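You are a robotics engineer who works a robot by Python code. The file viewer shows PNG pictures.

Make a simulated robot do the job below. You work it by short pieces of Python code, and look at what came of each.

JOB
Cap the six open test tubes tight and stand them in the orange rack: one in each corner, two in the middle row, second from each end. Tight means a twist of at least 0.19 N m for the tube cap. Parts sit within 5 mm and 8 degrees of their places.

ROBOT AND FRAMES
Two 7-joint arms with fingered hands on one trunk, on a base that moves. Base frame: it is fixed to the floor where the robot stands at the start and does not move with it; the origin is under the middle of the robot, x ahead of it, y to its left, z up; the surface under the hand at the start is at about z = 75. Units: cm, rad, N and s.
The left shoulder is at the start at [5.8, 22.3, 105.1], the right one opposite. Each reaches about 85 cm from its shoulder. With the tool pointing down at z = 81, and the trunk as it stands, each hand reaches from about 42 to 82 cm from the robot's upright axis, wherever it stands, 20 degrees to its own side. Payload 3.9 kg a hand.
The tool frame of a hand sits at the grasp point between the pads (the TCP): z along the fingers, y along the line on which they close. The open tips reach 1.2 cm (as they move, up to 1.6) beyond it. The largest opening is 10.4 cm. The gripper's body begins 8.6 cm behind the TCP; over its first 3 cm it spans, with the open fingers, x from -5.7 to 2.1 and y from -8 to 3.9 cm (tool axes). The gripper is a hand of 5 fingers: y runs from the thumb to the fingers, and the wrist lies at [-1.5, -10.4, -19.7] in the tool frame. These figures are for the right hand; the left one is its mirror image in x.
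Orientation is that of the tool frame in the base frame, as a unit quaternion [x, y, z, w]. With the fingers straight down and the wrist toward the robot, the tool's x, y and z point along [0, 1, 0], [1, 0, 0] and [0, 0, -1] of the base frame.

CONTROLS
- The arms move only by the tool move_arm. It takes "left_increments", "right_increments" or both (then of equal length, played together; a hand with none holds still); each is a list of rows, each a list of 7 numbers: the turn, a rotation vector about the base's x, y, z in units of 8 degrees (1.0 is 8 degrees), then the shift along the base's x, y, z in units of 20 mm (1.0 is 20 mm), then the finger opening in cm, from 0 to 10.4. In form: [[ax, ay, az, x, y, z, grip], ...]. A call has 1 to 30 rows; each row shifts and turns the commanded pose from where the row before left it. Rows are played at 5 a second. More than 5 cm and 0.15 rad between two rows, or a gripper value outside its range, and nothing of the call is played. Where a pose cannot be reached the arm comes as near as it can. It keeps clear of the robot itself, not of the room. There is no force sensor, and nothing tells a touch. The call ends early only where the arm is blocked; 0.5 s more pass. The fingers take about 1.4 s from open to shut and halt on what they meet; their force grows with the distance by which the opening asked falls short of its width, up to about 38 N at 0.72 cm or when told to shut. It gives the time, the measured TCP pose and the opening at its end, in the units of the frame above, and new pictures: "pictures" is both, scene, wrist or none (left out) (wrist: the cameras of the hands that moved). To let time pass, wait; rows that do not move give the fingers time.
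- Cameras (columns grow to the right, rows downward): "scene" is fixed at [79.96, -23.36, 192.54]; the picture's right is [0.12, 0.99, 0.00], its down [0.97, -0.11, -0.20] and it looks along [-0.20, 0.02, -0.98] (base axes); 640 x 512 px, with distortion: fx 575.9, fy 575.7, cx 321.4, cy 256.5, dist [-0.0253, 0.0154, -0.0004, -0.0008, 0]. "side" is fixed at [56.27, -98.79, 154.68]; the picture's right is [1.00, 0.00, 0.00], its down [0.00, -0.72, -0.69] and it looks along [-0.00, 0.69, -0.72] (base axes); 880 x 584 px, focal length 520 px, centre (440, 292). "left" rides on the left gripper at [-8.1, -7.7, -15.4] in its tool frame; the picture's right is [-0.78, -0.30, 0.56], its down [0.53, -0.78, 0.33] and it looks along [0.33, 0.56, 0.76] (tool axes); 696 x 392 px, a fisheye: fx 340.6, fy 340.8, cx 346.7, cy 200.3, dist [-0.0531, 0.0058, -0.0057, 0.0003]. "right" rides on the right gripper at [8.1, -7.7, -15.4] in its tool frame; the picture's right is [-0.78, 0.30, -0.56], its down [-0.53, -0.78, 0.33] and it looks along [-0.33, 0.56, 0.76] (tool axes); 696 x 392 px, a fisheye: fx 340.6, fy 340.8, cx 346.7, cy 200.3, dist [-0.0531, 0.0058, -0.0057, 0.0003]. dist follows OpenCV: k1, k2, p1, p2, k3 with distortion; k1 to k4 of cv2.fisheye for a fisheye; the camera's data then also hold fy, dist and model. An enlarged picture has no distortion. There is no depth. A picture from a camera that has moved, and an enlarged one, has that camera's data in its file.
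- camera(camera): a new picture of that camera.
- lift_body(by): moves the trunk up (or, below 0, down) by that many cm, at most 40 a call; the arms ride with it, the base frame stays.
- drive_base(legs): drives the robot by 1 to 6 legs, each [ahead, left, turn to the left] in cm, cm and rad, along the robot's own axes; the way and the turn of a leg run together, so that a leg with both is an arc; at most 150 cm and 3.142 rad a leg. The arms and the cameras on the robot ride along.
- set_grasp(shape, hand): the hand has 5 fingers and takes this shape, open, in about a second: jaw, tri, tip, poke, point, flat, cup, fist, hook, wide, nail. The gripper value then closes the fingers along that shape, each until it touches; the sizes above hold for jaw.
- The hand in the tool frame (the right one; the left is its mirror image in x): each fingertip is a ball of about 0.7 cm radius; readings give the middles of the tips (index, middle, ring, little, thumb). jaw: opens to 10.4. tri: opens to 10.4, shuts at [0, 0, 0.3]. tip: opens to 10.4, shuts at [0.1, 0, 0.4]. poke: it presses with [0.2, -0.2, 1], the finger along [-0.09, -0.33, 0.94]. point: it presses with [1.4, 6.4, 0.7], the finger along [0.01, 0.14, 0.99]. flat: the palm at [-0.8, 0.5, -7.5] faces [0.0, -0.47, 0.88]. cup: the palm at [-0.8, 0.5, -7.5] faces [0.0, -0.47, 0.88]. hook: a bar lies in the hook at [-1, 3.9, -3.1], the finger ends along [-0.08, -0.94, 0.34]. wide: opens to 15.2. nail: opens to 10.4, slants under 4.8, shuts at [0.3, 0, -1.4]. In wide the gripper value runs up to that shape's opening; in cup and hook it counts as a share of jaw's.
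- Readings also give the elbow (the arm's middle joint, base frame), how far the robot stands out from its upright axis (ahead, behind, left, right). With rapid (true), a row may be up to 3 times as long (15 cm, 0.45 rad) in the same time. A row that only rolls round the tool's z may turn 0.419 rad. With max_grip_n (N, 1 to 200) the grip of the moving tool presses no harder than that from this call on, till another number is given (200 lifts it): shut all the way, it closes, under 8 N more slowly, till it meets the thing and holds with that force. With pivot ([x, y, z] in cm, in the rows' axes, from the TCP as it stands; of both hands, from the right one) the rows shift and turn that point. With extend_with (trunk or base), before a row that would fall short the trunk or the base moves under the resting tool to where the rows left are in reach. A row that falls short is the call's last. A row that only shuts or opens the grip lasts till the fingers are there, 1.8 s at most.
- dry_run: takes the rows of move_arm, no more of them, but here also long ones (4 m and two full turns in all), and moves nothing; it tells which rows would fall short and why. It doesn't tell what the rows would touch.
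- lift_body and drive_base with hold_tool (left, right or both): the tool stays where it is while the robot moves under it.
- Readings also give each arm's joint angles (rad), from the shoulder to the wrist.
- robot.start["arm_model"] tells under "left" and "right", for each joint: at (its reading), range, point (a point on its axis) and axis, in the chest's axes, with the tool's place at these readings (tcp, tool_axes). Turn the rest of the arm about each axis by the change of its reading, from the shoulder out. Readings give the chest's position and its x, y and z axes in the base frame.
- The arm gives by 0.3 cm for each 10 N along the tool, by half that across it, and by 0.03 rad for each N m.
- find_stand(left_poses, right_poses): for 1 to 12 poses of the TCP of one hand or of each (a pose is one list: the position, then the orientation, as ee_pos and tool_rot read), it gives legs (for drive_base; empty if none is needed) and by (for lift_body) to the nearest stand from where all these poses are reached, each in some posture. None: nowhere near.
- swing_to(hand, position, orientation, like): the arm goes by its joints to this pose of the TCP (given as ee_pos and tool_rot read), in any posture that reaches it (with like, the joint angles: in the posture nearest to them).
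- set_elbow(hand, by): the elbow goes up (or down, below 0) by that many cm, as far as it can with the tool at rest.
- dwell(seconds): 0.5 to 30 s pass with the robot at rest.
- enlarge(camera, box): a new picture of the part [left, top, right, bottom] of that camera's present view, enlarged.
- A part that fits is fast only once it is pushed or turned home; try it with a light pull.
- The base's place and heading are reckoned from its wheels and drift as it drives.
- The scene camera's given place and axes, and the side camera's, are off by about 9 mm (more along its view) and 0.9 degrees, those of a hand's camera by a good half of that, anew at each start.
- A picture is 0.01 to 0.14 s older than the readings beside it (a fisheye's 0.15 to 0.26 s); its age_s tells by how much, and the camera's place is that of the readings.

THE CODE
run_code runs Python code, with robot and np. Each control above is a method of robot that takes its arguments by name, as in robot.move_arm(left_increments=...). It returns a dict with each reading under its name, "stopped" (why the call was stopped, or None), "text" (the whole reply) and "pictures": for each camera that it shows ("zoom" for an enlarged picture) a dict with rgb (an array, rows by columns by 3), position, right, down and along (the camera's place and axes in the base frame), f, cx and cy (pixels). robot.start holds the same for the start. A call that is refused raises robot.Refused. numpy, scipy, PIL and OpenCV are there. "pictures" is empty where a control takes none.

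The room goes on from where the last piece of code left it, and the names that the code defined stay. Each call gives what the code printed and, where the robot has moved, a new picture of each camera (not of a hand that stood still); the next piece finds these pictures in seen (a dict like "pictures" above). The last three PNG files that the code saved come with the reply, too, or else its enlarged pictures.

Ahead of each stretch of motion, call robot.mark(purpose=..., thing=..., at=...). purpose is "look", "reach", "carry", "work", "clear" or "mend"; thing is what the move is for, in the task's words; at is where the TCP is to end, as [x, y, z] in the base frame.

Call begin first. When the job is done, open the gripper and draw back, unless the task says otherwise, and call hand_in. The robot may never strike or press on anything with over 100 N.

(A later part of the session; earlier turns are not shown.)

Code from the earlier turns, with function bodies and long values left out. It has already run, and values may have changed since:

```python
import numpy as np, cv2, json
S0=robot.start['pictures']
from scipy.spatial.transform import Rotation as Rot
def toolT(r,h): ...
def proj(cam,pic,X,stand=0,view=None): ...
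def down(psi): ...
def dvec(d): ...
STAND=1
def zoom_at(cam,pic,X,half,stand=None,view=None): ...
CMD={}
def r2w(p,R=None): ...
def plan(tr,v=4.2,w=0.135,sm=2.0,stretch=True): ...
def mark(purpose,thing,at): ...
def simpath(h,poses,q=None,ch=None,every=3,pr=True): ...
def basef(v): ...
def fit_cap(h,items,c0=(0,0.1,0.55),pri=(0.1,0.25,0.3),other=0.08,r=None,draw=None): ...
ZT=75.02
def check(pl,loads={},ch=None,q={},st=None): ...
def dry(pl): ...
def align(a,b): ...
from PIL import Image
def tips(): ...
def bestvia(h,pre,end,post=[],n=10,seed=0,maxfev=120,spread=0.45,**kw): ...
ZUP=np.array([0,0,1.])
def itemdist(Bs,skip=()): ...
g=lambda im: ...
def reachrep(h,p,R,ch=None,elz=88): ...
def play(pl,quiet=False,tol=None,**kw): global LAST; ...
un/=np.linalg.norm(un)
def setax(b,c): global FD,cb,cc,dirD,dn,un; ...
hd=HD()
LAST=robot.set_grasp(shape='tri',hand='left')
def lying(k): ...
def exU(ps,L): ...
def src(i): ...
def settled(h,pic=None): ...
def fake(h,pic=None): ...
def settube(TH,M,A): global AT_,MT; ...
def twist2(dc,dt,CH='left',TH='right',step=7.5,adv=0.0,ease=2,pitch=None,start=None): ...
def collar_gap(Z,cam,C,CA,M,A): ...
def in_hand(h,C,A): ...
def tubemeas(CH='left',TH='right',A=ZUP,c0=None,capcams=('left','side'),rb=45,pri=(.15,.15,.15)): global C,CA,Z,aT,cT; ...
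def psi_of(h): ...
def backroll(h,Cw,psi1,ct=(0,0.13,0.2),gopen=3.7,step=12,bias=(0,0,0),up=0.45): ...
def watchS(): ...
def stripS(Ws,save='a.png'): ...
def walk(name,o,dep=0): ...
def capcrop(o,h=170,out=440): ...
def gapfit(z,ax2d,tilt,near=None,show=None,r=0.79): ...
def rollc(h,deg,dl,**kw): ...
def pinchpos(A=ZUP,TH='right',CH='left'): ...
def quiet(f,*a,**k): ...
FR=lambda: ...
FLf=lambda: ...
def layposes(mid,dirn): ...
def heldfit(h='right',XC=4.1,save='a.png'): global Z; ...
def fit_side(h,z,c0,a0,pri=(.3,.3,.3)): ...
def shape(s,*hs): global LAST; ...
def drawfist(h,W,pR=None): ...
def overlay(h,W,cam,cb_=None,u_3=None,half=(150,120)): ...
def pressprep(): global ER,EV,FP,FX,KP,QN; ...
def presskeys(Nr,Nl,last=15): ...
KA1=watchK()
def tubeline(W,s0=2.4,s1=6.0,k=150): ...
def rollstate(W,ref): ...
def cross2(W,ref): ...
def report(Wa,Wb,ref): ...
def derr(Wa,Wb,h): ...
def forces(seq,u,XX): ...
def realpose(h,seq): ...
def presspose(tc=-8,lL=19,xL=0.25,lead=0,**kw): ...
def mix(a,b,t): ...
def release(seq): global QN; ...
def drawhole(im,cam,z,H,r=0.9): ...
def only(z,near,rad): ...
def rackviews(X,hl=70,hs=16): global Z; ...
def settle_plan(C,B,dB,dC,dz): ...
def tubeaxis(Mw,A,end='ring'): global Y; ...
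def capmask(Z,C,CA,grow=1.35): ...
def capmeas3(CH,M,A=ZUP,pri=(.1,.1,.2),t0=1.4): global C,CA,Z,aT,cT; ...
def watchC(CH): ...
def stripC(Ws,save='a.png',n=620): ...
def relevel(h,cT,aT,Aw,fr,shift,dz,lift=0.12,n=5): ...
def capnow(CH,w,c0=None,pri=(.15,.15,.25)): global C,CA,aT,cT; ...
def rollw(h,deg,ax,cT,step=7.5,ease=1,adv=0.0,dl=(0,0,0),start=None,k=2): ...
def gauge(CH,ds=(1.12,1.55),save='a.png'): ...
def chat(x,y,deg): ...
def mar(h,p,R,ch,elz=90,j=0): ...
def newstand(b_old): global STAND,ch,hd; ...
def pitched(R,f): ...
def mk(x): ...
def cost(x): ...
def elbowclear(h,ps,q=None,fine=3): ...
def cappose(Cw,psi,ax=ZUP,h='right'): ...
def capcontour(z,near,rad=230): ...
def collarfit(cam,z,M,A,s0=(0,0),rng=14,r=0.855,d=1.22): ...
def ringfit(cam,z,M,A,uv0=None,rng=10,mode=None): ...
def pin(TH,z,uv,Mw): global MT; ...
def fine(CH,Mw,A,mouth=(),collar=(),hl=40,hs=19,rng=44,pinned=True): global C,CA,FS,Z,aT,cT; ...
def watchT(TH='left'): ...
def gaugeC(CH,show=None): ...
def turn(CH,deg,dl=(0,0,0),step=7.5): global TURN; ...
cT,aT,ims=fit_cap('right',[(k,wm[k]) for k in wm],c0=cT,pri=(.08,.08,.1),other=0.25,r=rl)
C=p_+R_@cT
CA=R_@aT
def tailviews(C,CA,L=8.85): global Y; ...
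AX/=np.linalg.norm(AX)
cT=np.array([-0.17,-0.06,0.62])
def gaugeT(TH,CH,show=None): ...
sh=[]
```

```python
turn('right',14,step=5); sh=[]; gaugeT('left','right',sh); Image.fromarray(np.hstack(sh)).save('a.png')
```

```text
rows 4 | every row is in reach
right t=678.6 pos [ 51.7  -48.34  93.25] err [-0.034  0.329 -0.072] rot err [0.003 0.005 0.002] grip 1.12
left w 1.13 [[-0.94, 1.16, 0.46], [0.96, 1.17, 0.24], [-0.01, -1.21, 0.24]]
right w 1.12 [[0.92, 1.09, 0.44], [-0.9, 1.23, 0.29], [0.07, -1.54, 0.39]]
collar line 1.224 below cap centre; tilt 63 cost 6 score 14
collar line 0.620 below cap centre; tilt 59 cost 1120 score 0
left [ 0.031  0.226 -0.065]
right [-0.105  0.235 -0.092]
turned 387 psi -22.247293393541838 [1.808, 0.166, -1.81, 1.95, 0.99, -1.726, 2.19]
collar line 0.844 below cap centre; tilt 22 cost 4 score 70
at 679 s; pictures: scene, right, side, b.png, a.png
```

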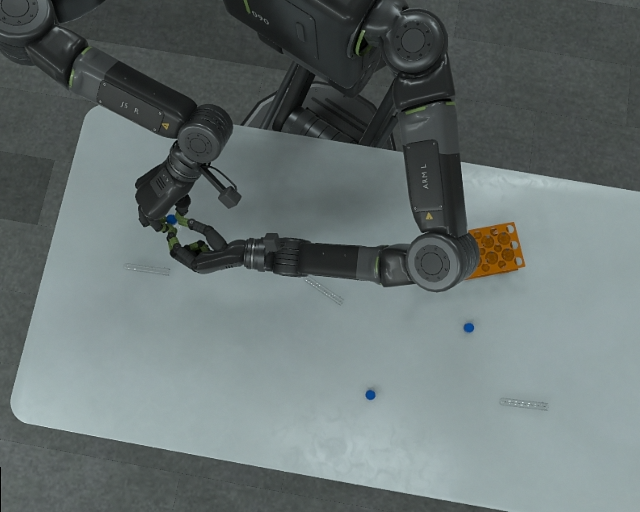

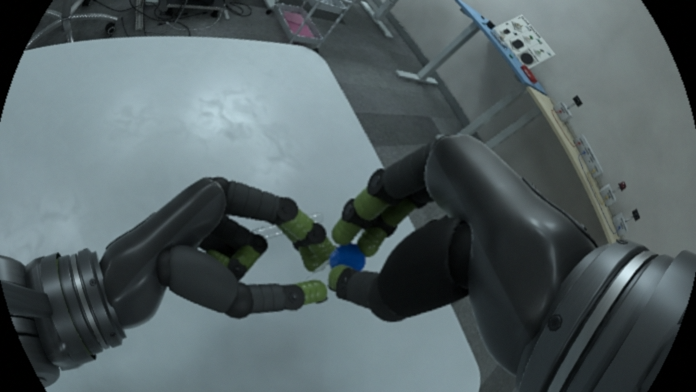

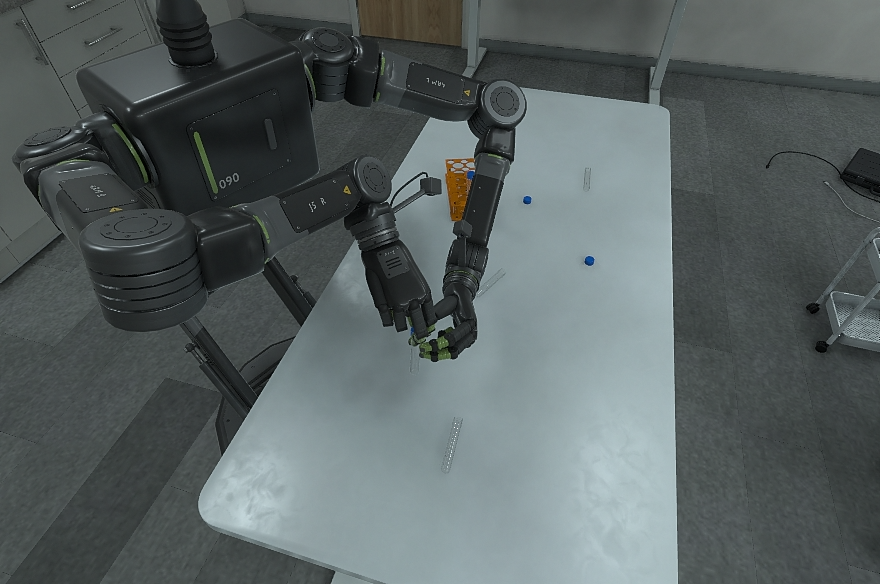

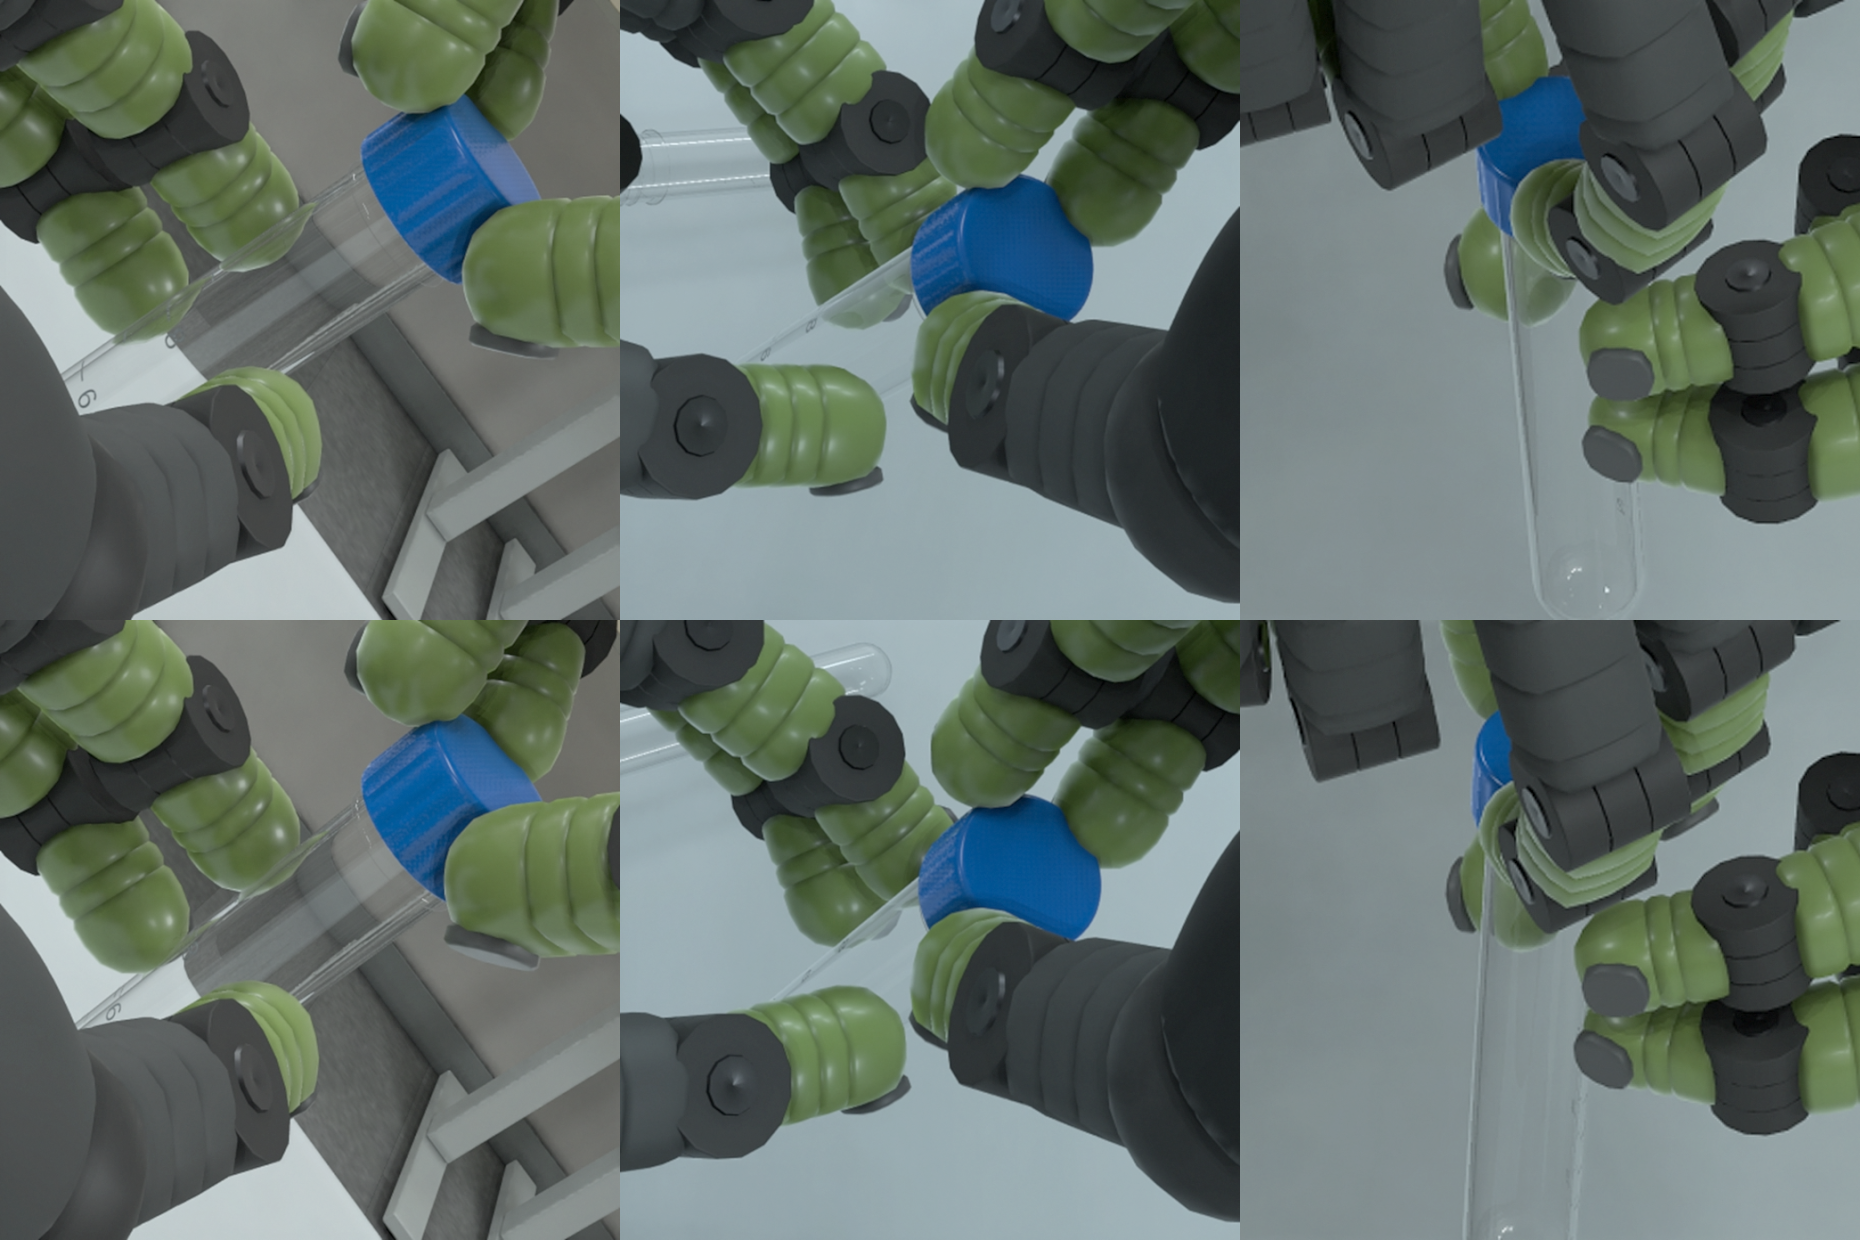

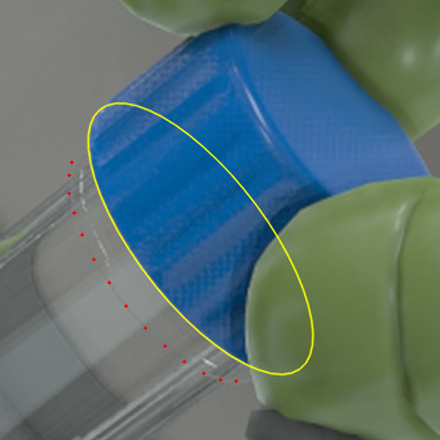

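```python
def capall(CH,pri=(.15,.15,.15),cams=('left','right','side'),hl=45):
    global cT,aT,C,CA
    rl=fake(CH); p_,R_=r2w(*toolT(rl,CH)); X=p_+R_@cT
    w={k:zoom_at(k,robot.camera(camera=k)['pictures'][k],X,hl) for k in('left','right')}; w['side']=zoom_at('side',S0['side'],X,19)
    wm=capmask(w,X,R_@aT,1.8); cT,aT,ims=fit_cap(CH,[(k,wm[k]) for k in cams],c0=cT,pri=pri,other=0.25,r=rl); C=p_+R_@cT; CA=R_@aT; print(C,np.degrees(CA[:2])); Image.fromarray(np.hstack([g(i) for i in ims])).save('b.png')
capall('right',cams=('left','right')); tailviews(C,CA); in_hand('left',C,CA)
```

```text
cap centre [-0.252 -0.048  0.802] +- [0.014 0.014 0.026] tilt deg (x,y) [9.9 3.3] +- [0.2 0.3] shifts [-0.04  -0.085 -0.     0.   ] cost 11.0
[ 51.696 -48.553  92.418] [4.805 6.617]
left [-3.1 -6.4] right [-0.2 -0.3] side [14.8 -6.3] tube in left [0.    0.034 1.101] axis [-0.988  0.02  -0.156] cap at x=-3.49
at 679 s; pictures: b.png, a.png
```

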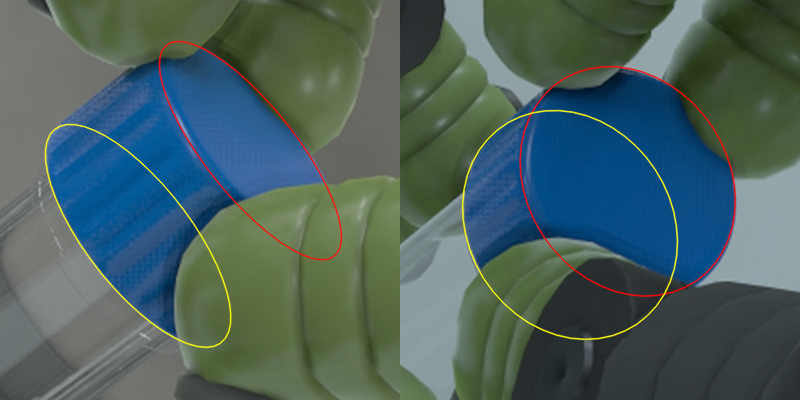

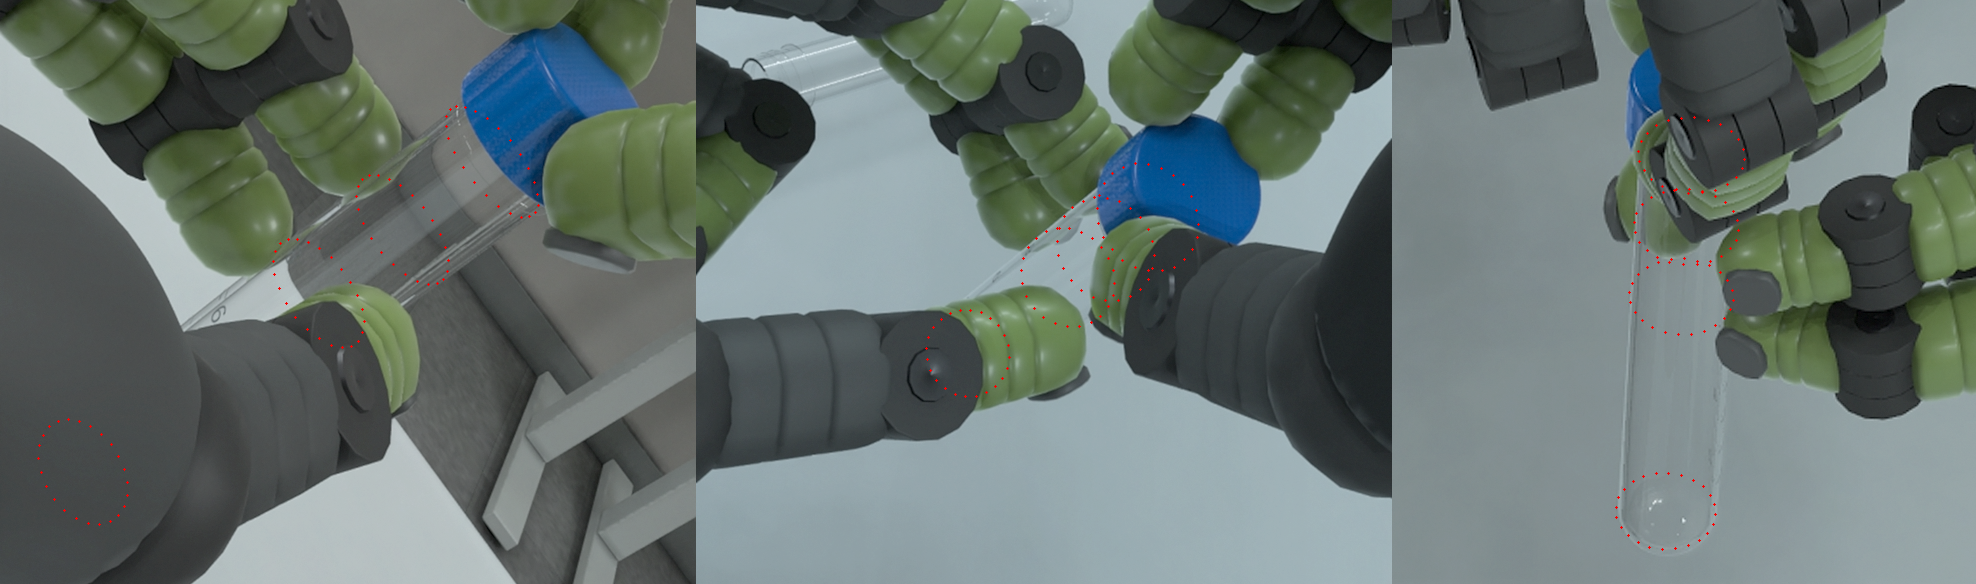

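```python
p,R=CMD['left']; Q=align(-R[:,0],(CA*0.8+AX*0.2)/np.linalg.norm(CA*0.8+AX*0.2)); R2=Q@R; q=p+R@[0.15,0,0.45+0.5]-R2@[0,0,0.45]
mark('reach','test tube',q); play({'left':[(p,R,0.0),(p,R,2.5),mix((p,R,2.5),(q,R2,2.5),0.5),(q,R2,2.5)]}); tips()
capall('right',cams=('left','right')); tailviews(C,CA); x_,a_=in_hand('left',C,CA)
```

```text
left t=680.5 pos [ 51.51 -48.93  88.71] err [-0.057 -0.132 -0.084] rot err [ 0.    -0.     0.002] grip 2.43
left w 2.43 [[-0.92, 1.92, 0.4], [0.93, 1.86, 0.42], [0.08, -2.03, 0.33]]
right w 1.02 [[0.92, 1.09, 0.44], [-0.87, 1.29, 0.38], [-0.03, -1.53, 0.33]]
cap centre [-0.322 -0.053  0.85 ] +- [0.016 0.016 0.03 ] tilt deg (x,y) [11.   7.9] +- [0.2 0.2] shifts [ 0.049 -0.097 -0.     0.   ] cost 7.4
[ 51.662 -48.638  92.376] [7.602 3.045]
left [ 4.  -7.5] right [-0.6  0. ] side [-0.3 -1. ] tube in left [ 0.    -0.193  0.622] axis [-0.996  0.084 -0.029] cap at x=-3.49
at 681 s; pictures: scene, left, side, b.png, a.png
```

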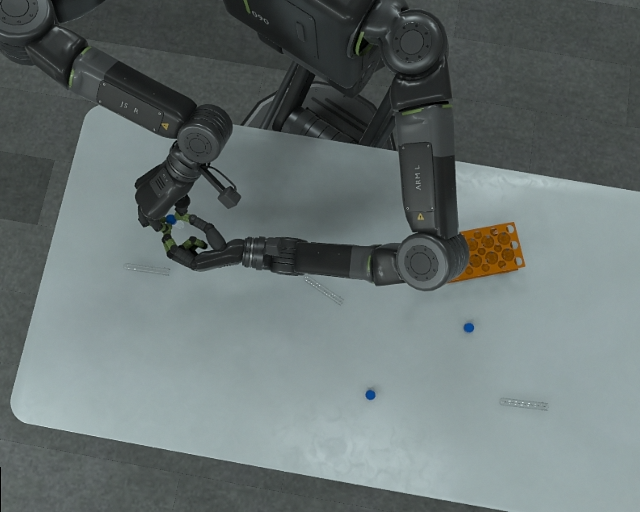

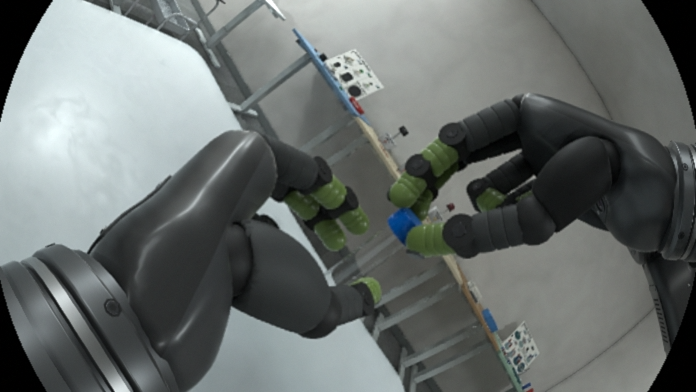

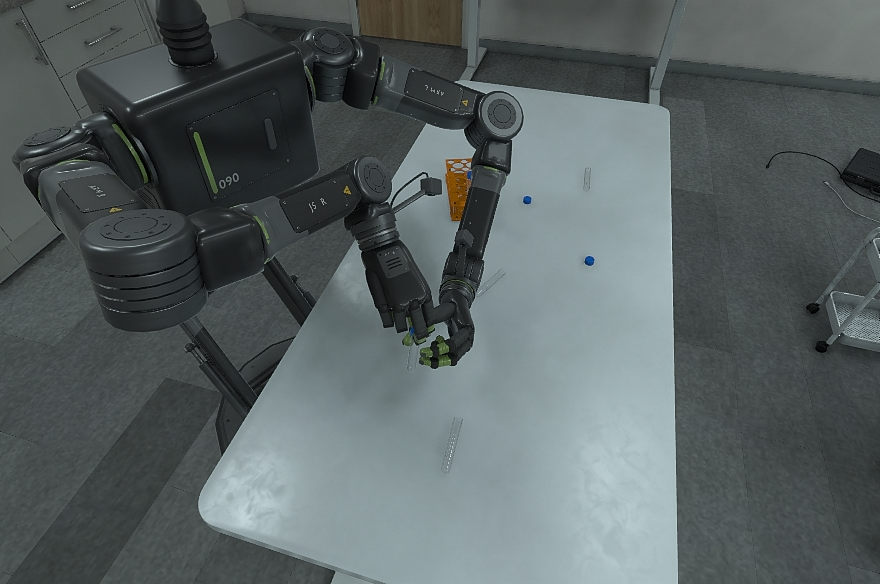

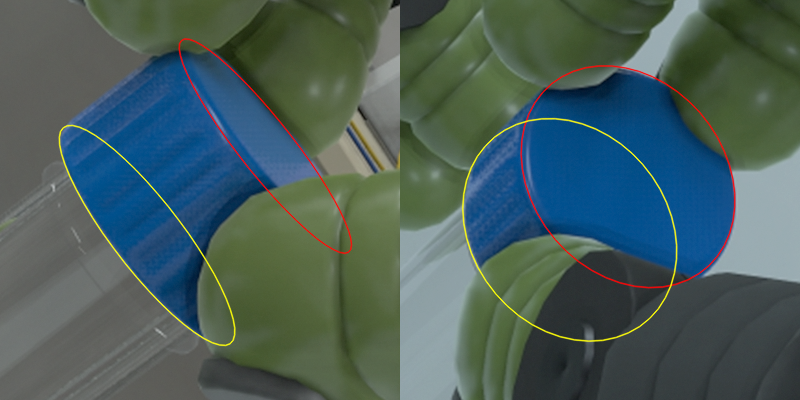

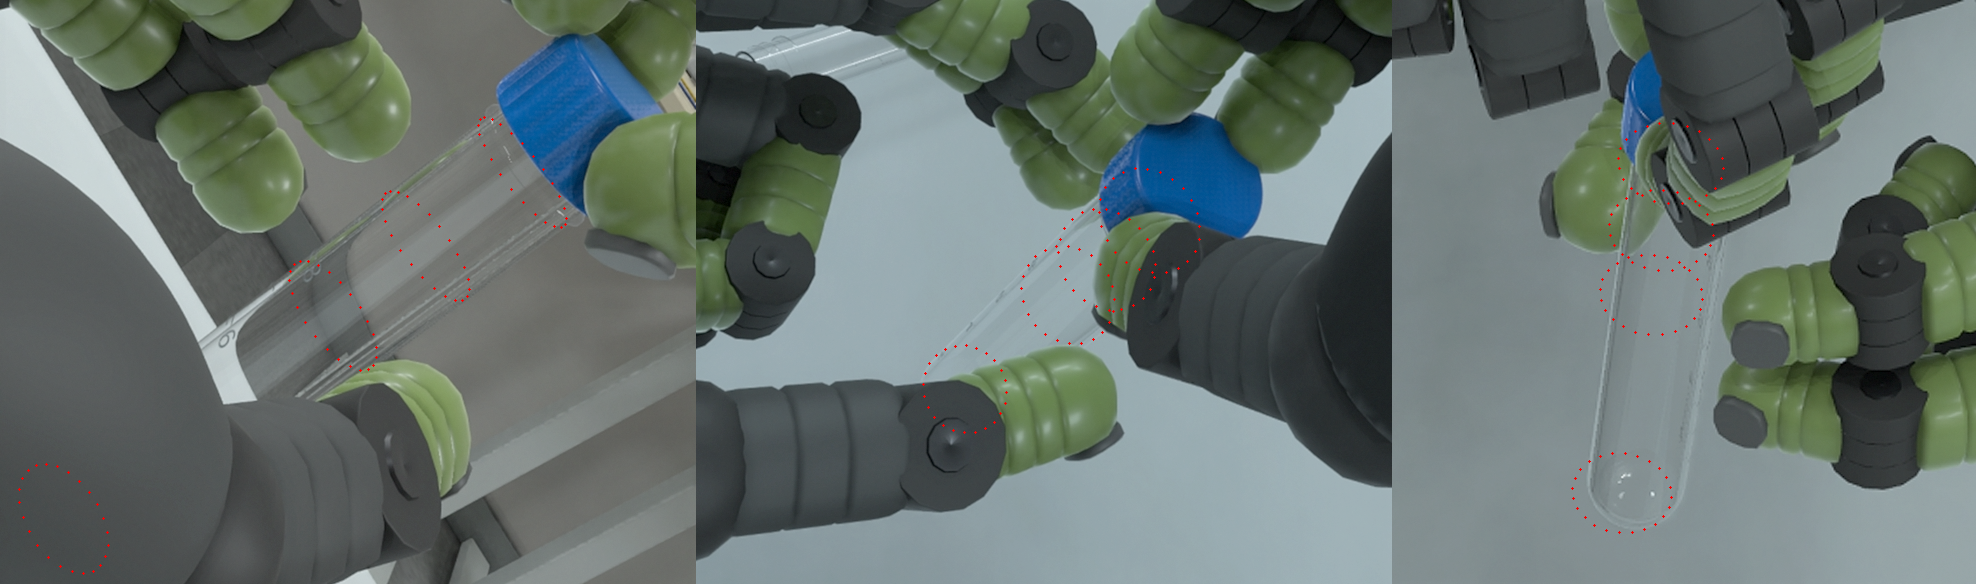

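```python
p,R=CMD['left']; Q=align(np.array([-1.,0,0]),a_); R2=R@Q; q=p+R@x_-R2@[0,0.13,0.42]
play({'left':[(p,R,2.5),(q,R2,2.3),(q,R2,0.0)]},max_grip_n=8); tips()
capall('right',cams=('left','right')); tailviews(C,CA); x_,a_=in_hand('left',C,CA)
```

```text
left t=682.4 pos [ 51.13 -48.66  88.82] err [-0.073  0.026  0.018] rot err [-0.006  0.003  0.001] grip 1.27
left w 1.27 [[-0.94, 1.32, 0.42], [0.87, 1.16, 0.35], [-0.03, -1.32, 0.37]]
right w 1.02 [[0.92, 1.09, 0.44], [-0.87, 1.29, 0.38], [-0.03, -1.53, 0.33]]
cap centre [-0.337 -0.058  0.85 ] +- [0.016 0.017 0.031] tilt deg (x,y) [12.  9.] +- [0.2 0.2] shifts [ 0.012 -0.192 -0.    -0.   ] cost 8.9
[ 51.65  -48.64   92.384] [8.856 2.55 ]
left [  1.5 -15.9] right [-0.4 -0.2] side [0. 0.] tube in left [ 0.    -0.046  0.464] axis [-1.     0.02  -0.002] cap at x=-3.51
at 682 s; pictures: scene, left, side, b.png, a.png
```

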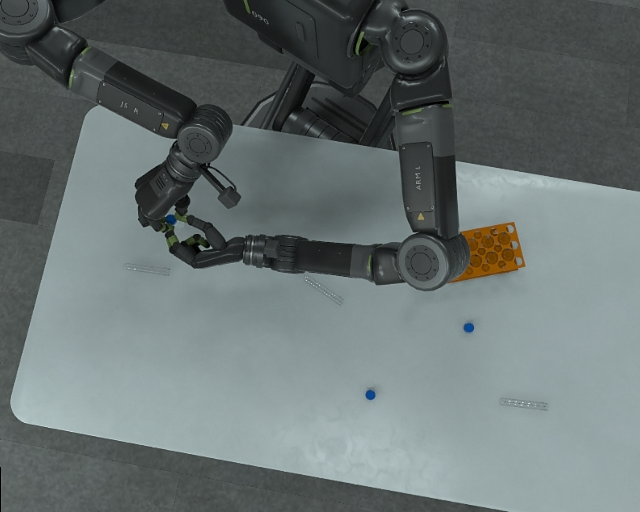

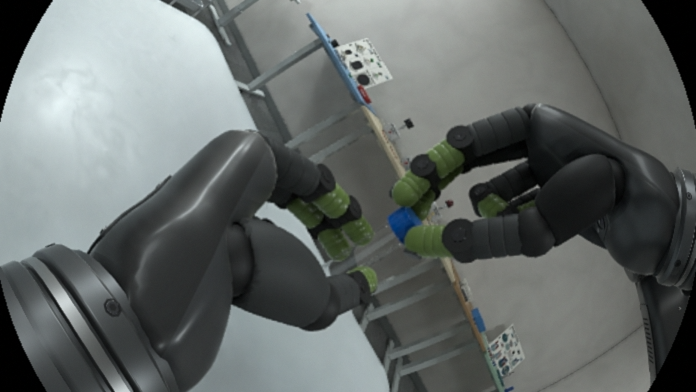

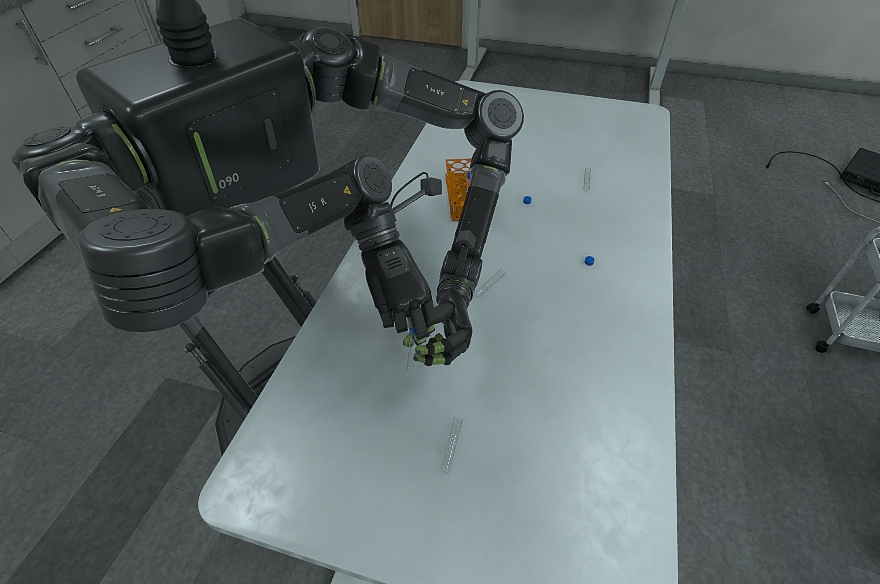

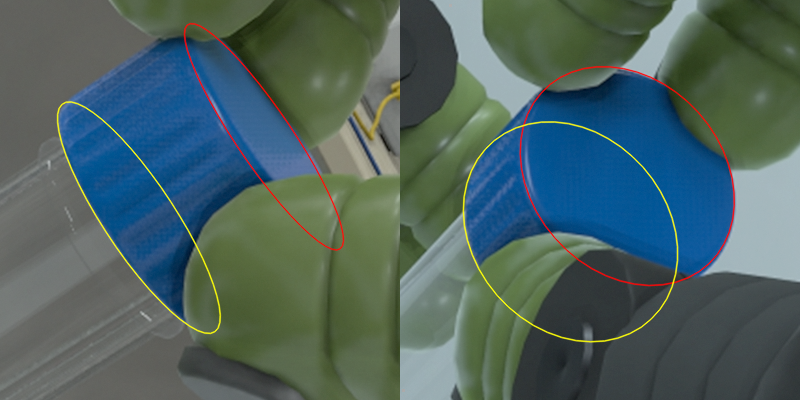

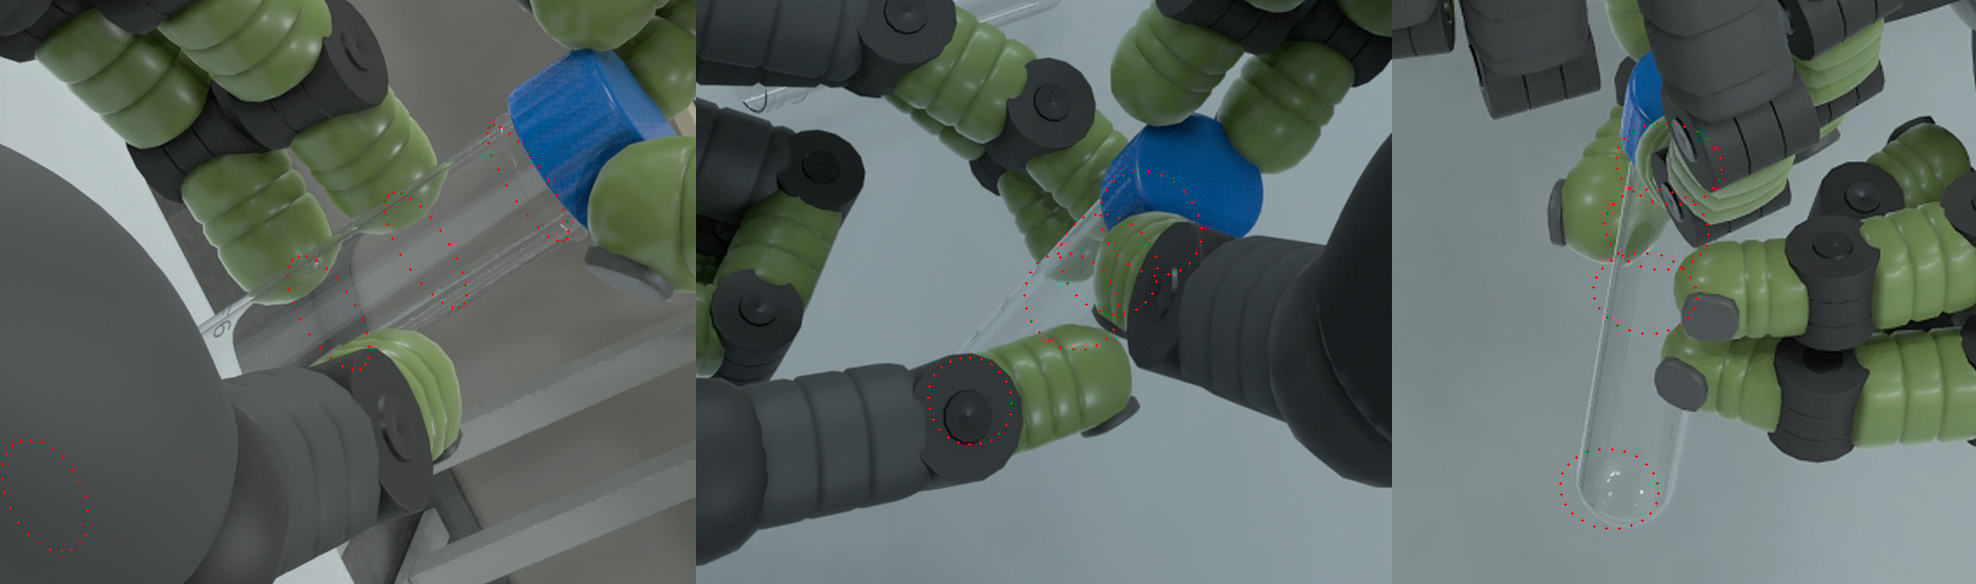

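```python
np.set_printoptions(precision=2)
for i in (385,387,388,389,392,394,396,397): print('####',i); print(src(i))
print(KA1['rd']['left_joint angles'],KA1['rd']['right_joint angles'],LAST['left_joint angles'],LAST['right_joint angles'])
```

```text
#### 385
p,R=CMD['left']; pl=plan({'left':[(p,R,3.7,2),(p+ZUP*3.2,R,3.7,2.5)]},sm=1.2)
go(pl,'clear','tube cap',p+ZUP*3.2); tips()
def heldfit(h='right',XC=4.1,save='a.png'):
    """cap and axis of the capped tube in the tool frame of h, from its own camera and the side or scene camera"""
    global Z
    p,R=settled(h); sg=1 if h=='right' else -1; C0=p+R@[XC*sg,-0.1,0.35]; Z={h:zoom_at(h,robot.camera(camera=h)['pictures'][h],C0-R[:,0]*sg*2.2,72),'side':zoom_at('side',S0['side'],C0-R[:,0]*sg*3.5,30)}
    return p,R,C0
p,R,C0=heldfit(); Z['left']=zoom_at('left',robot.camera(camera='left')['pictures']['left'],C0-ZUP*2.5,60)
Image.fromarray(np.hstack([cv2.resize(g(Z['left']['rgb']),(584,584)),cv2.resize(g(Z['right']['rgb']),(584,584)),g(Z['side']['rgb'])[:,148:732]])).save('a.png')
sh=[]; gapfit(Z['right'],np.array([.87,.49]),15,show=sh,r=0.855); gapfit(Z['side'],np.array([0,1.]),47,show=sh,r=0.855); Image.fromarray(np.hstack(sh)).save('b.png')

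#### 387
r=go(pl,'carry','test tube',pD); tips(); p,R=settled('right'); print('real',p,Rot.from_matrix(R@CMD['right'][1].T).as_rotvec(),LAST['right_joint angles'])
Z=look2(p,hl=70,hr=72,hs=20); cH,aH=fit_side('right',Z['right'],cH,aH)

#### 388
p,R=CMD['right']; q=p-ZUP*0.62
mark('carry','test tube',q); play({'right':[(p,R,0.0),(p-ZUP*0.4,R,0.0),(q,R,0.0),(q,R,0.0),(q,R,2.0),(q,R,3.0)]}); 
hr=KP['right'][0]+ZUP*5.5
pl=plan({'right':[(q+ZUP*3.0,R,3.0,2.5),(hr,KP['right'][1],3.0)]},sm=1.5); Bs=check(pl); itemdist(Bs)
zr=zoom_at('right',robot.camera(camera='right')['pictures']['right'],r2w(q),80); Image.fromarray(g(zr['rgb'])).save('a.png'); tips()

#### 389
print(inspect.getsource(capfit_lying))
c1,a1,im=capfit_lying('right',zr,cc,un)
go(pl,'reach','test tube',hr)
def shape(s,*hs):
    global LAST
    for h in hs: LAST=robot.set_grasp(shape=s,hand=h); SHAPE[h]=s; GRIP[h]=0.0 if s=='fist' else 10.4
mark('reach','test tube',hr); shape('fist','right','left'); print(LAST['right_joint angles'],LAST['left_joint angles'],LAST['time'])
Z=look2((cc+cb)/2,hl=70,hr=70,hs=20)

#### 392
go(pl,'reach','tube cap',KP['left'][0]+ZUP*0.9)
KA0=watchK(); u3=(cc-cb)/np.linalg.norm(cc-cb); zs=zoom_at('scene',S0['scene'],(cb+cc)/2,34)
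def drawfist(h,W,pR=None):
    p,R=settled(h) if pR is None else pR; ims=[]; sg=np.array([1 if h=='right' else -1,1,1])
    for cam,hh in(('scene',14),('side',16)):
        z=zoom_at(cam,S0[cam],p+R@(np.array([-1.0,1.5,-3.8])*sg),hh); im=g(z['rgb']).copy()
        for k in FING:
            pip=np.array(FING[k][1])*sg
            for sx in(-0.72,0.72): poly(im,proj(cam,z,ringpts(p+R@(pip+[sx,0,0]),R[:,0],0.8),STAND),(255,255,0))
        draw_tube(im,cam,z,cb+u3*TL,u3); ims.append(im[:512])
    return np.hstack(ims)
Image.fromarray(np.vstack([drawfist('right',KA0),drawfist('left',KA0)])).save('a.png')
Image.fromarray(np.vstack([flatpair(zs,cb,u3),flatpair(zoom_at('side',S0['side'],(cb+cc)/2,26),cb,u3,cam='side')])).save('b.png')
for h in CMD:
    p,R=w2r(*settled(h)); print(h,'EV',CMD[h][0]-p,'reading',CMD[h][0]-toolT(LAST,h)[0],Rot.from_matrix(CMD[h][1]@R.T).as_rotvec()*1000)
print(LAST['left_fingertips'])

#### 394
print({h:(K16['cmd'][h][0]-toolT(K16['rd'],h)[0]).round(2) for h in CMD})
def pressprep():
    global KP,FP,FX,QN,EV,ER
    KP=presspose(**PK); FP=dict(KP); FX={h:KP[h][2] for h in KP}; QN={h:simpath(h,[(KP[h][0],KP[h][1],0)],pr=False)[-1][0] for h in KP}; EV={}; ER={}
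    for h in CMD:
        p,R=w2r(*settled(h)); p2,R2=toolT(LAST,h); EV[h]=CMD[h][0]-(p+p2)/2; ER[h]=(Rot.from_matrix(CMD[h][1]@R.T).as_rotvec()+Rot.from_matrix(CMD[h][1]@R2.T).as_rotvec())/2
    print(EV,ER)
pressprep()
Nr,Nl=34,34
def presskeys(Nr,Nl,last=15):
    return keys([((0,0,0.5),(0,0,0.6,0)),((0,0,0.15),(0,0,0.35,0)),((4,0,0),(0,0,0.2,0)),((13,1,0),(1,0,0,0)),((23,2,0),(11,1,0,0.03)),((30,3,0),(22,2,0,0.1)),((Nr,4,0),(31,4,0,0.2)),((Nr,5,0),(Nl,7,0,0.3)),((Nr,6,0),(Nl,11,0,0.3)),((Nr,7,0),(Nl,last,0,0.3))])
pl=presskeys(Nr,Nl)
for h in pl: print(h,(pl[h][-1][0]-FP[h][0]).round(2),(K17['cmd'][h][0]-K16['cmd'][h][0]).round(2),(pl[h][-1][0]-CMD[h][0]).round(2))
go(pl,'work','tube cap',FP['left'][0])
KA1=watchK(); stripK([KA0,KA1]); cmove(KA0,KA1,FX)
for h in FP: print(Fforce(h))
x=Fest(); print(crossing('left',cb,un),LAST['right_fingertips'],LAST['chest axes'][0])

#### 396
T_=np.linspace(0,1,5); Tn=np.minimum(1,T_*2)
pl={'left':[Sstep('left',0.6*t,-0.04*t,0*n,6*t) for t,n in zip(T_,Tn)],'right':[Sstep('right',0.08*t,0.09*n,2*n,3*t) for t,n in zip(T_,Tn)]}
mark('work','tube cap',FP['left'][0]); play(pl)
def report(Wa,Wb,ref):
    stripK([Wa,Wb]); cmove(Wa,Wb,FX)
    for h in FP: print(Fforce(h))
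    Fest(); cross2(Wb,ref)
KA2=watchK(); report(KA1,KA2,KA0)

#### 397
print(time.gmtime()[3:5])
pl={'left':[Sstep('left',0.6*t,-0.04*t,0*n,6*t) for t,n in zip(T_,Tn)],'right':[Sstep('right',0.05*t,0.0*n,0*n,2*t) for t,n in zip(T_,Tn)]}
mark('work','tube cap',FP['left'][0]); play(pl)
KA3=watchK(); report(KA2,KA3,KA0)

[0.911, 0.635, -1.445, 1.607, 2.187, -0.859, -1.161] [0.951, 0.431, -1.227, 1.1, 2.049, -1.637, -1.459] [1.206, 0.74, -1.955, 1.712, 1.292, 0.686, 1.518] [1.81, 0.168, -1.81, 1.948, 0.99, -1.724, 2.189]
at 682 s; pictures: none, as the robot has not moved
```

```python
XC=3.5; TG=np.array([0,-0.03,0.45]); LOADL={'left':((-3.7,0,.45),(5.4,0,.45))}
def layposesL(mid,dirn):
    u=dvec(dirn); quiet(setax,r2w(mid-u*4.45),r2w(mid+u*4.45)); R=down(dirn+90); gpt=np.r_[(mid+u*(4.45-XC))[:2],ZT+0.9]; return gpt-R@TG,R
mid=basef([36,-4,76]); pD,RD_=layposesL(mid,hd+125); PK=dict(extra=8,lL=15); KP=presspose(xL=0.5,lead=4,**PK); print(reachrep('left',pD,RD_))
pr_,Rr_=CMD['right']; pl_,Rl_=CMD['left']
wait=(KP['right'][0]+ZUP*8-un*13,KP['right'][1],3.7)
def exD(ps,L): return 6*max(0,L[-1][0][5]+0.3)+0.3*abs(L[-1][0][4]-2.2)+0.1*max(0,L[-1][1][2]-112)
wl=bestvia('left',[(pl_,Rl_,0.0,6),(pl_-ZUP*0.5-Rl_[:,2]*1.5,Rl_,0.0,2)],(pD+ZUP*3.5,RD_,0.0),post=[(pD+ZUP*0.6,RD_,0.0,2)],elz=96,n=10,extra=exD,maxfev=120)
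wr=[(pr_,Rr_,3.7,2.5),(pr_+ZUP*3,Rr_,3.7,2),(pr_+ZUP*3+dvec(hd-90)*12,down(hd+15),3.7,4),wait]
pl=plan({'right':wr,'left':wl},sm=1.6,stretch=False); Bs=check(pl,loads=LOADL); itemdist(Bs); d_=dry(pl); L=simpath('left',pl['left'],every=3); print(elbowclear('left',pl['left'],fine=1).min())
```

```text
[00 m 0.64 q [ 1.22  0.24 -1.55  1.43  1.82 -1.32 -1.45] el [ 61. -20. 101.]] [01 m 0.64 q [ 1.22  0.24 -1.55  1.43 -1.32  1.32  1.69] el [ 61. -20. 101.]]
[9.5, 9.5, 9.5, 9.6, 9.8, 9.8, 10.0, 10.1, 10.1, 12.3]
left via [ 0.04  0.47  0.32  0.07  0.12 -0.25] cost 9.36
left: arm-table 3.6 hand-table 0.5 rack 10.6(row 0) joint margin 0.21(j3) maxdq 0.14 ikerr 0.000 end q [ 1.77  0.03 -2.36  1.44 -0.38  0.85  1.24] elbow [ 59. -27. 117.]
right: arm-table 15.3 hand-table 5.1 rack 41.2(row 0) joint margin 0.10(j6) maxdq 0.32 ikerr 0.000 end q [ 1.33  0.47 -1.63  0.74  2.39 -1.91 -1.76] elbow [ 18. -67. 105.]
left-right clearance [-0.5 -0.5 -0.3  0.3  0.8  1.6  2.   3.4  6.   8.3 10.4 11.6 11.7 11.9 12.  11.7 11.5 11.5 11.6 11.9 11.8 11.1 10.5 10.   9.6  9.4  8.8  8.2  8.   8.   8.   8.1  8.2]
left to loose parts 1.9 (row 10)
right to loose parts 14.5 (row 26)
rows 32 | every row is in reach
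left 0 [ 1.21  0.74 -1.96  1.71  1.3   0.67  1.52] el [ 66.  -4. 102.] err 0.000 dq 0.01
left 3 [ 1.21  0.74 -1.96  1.71  1.3   0.67  1.52] el [ 66.  -4. 102.] err 0.000 dq 0.00
left 6 [ 1.21  0.74 -1.96  1.71  1.3   0.67  1.52] el [ 66.  -4. 102.] err 0.000 dq 0.00
left 9 [ 1.23  0.74 -2.    1.66  1.19  0.74  1.61] el [ 66.  -4. 103.] err 0.000 dq 0.08
left 12 [ 1.33  0.63 -2.14  1.42  0.82  1.03  1.81] el [ 66.  -8. 104.] err 0.000 dq 0.10
left 15 [ 1.38  0.49 -2.19  1.2   0.57  1.3   1.83] el [ 65. -13. 105.] err 0.000 dq 0.09
left 18 [ 1.44  0.36 -2.23  1.05  0.36  1.51  1.74] el [ 64. -17. 106.] err 0.000 dq 0.07
left 21 [ 1.52  0.26 -2.25  1.04  0.15  1.53  1.57] el [ 63. -20. 109.] err 0.000 dq 0.07
left 24 [ 1.63  0.19 -2.27  1.15 -0.04  1.36  1.4 ] el [ 62. -23. 112.] err 0.000 dq 0.07
left 27 [ 1.75  0.12 -2.3   1.34 -0.23  1.1   1.29] el [ 61. -24. 116.] err 0.000 dq 0.10
left 30 [ 1.81  0.04 -2.35  1.47 -0.38  0.86  1.25] el [ 59. -26. 118.] err 0.000 dq 0.04
left 32 [ 1.77  0.03 -2.36  1.44 -0.38  0.85  1.24] el [ 59. -27. 117.] err 0.000 dq 0.01
10.145331302029142
at 682 s; pictures: scene, side
```

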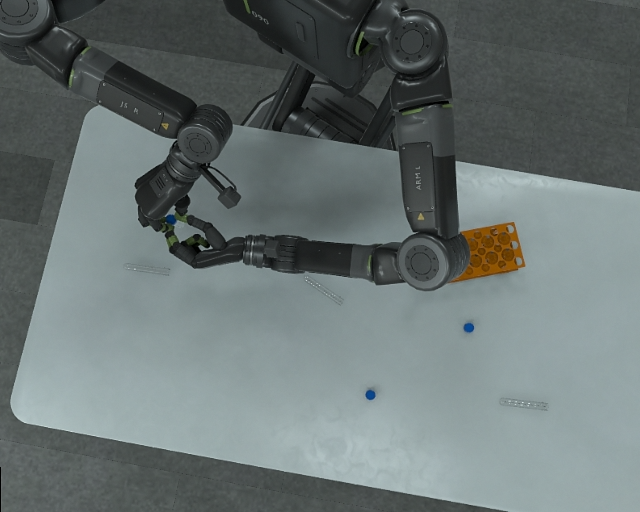

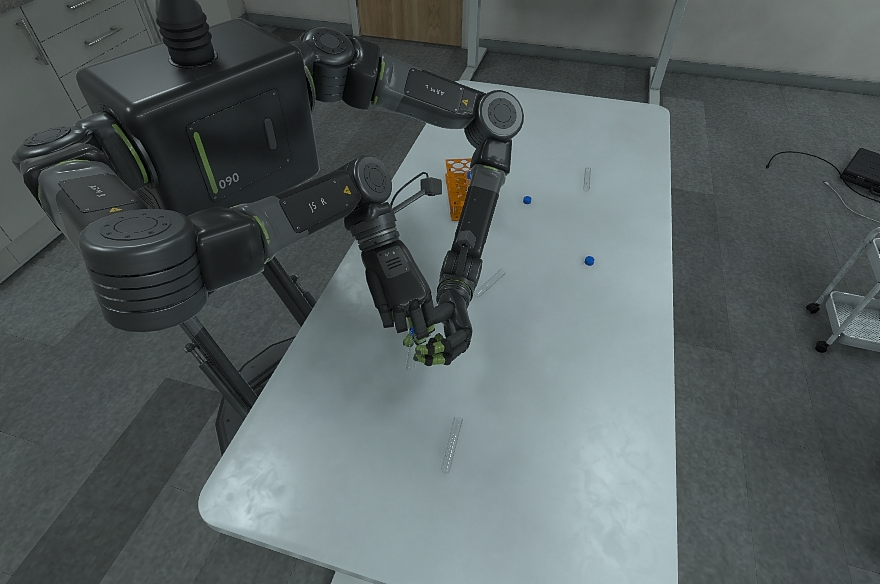

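```python
best=[]
for psi1,f1,xy in[(-15,0.6,(45,4,88)),(-30,0.6,(44,4,87)),(0,0.6,(46,4,88)),(-45,0.7,(44,4,87))]:
    R1=Rot.from_rotvec(Rot.from_matrix(down(hd+psi1)@Rl_.T).as_rotvec()*f1).as_matrix()@Rl_
    wl=[(pl_,Rl_,0.0,6),(pl_-Rl_[:,2]*1.5,Rl_,0.0,1.5),(basef(xy),R1,0.0),(basef([40,1,84]),down(hd-85),0.0),(pD+ZUP*3.5,RD_,0.0),(pD+ZUP*0.6,RD_,0.0,2)]
    pl=plan({'left':wl},sm=1.6); L=simpath('left',pl['left'],pr=False); Q=np.array([l[0] for l in L]); print(psi1,len(L),Q[-1].round(2),'maxdq',np.abs(np.diff(Q,axis=0)).max().round(2),'el',L[-1][1].round(0),Q[6::3,4:].round(1).tolist()); best.append(wl)
```

```text
-15 39 [ 1.53  0.19 -1.98  1.44  2.24 -1.04 -1.59] maxdq 0.51 el [ 62. -23. 109.] [[1.3, 0.7, 1.5], [1.3, 0.6, 1.5], [1.5, 0.2, 1.1], [2.5, 0.3, 0.3], [2.5, 0.1, 0.1], [2.4, 0.1, -0.2], [2.3, -0.1, -0.4], [2.2, -0.3, -0.5], [2.2, -0.6, -1.0], [2.2, -0.9, -1.3], [2.2, -1.0, -1.6]]
-30 38 [ 1.4   0.23 -1.79  1.44  2.05 -1.15 -1.51] maxdq 0.21 el [ 62. -21. 106.] [[1.3, 0.7, 1.5], [1.2, 0.6, 1.5], [1.2, 0.3, 1.4], [1.1, -0.2, 1.2], [1.2, -0.3, 0.9], [1.6, -0.4, 0.3], [1.7, -0.5, -0.1], [1.8, -0.6, -0.5], [2.0, -0.9, -1.0], [2.1, -1.1, -1.3], [2.1, -1.2, -1.5]]
0 40 [ 1.55  0.18 -2.    1.44  2.26 -1.02 -1.61] maxdq 0.46 el [ 62. -23. 110.] [[1.3, 0.7, 1.5], [1.3, 0.6, 1.5], [2.0, 0.2, 0.7], [2.5, 0.3, 0.3], [2.5, 0.1, 0.1], [2.5, 0.0, -0.2], [2.4, -0.0, -0.4], [2.3, -0.2, -0.5], [2.2, -0.5, -0.9], [2.3, -0.8, -1.2], [2.3, -1.0, -1.5], [2.3, -1.0, -1.6]]
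-45 37 [ 1.75  0.04 -2.33  1.44 -0.43  0.86  1.27] maxdq 0.3 el [ 59. -26. 116.] [[1.3, 0.7, 1.5], [1.2, 0.6, 1.6], [1.1, 0.4, 1.5], [0.9, 0.2, 1.5], [0.9, -0.0, 1.4], [0.7, 0.1, 1.4], [-0.0, 0.1, 1.8], [-0.2, 0.3, 1.7], [-0.3, 0.6, 1.5], [-0.4, 0.8, 1.3], [-0.4, 0.9, 1.3]]
at 682 s; pictures: none, as the robot has not moved
```

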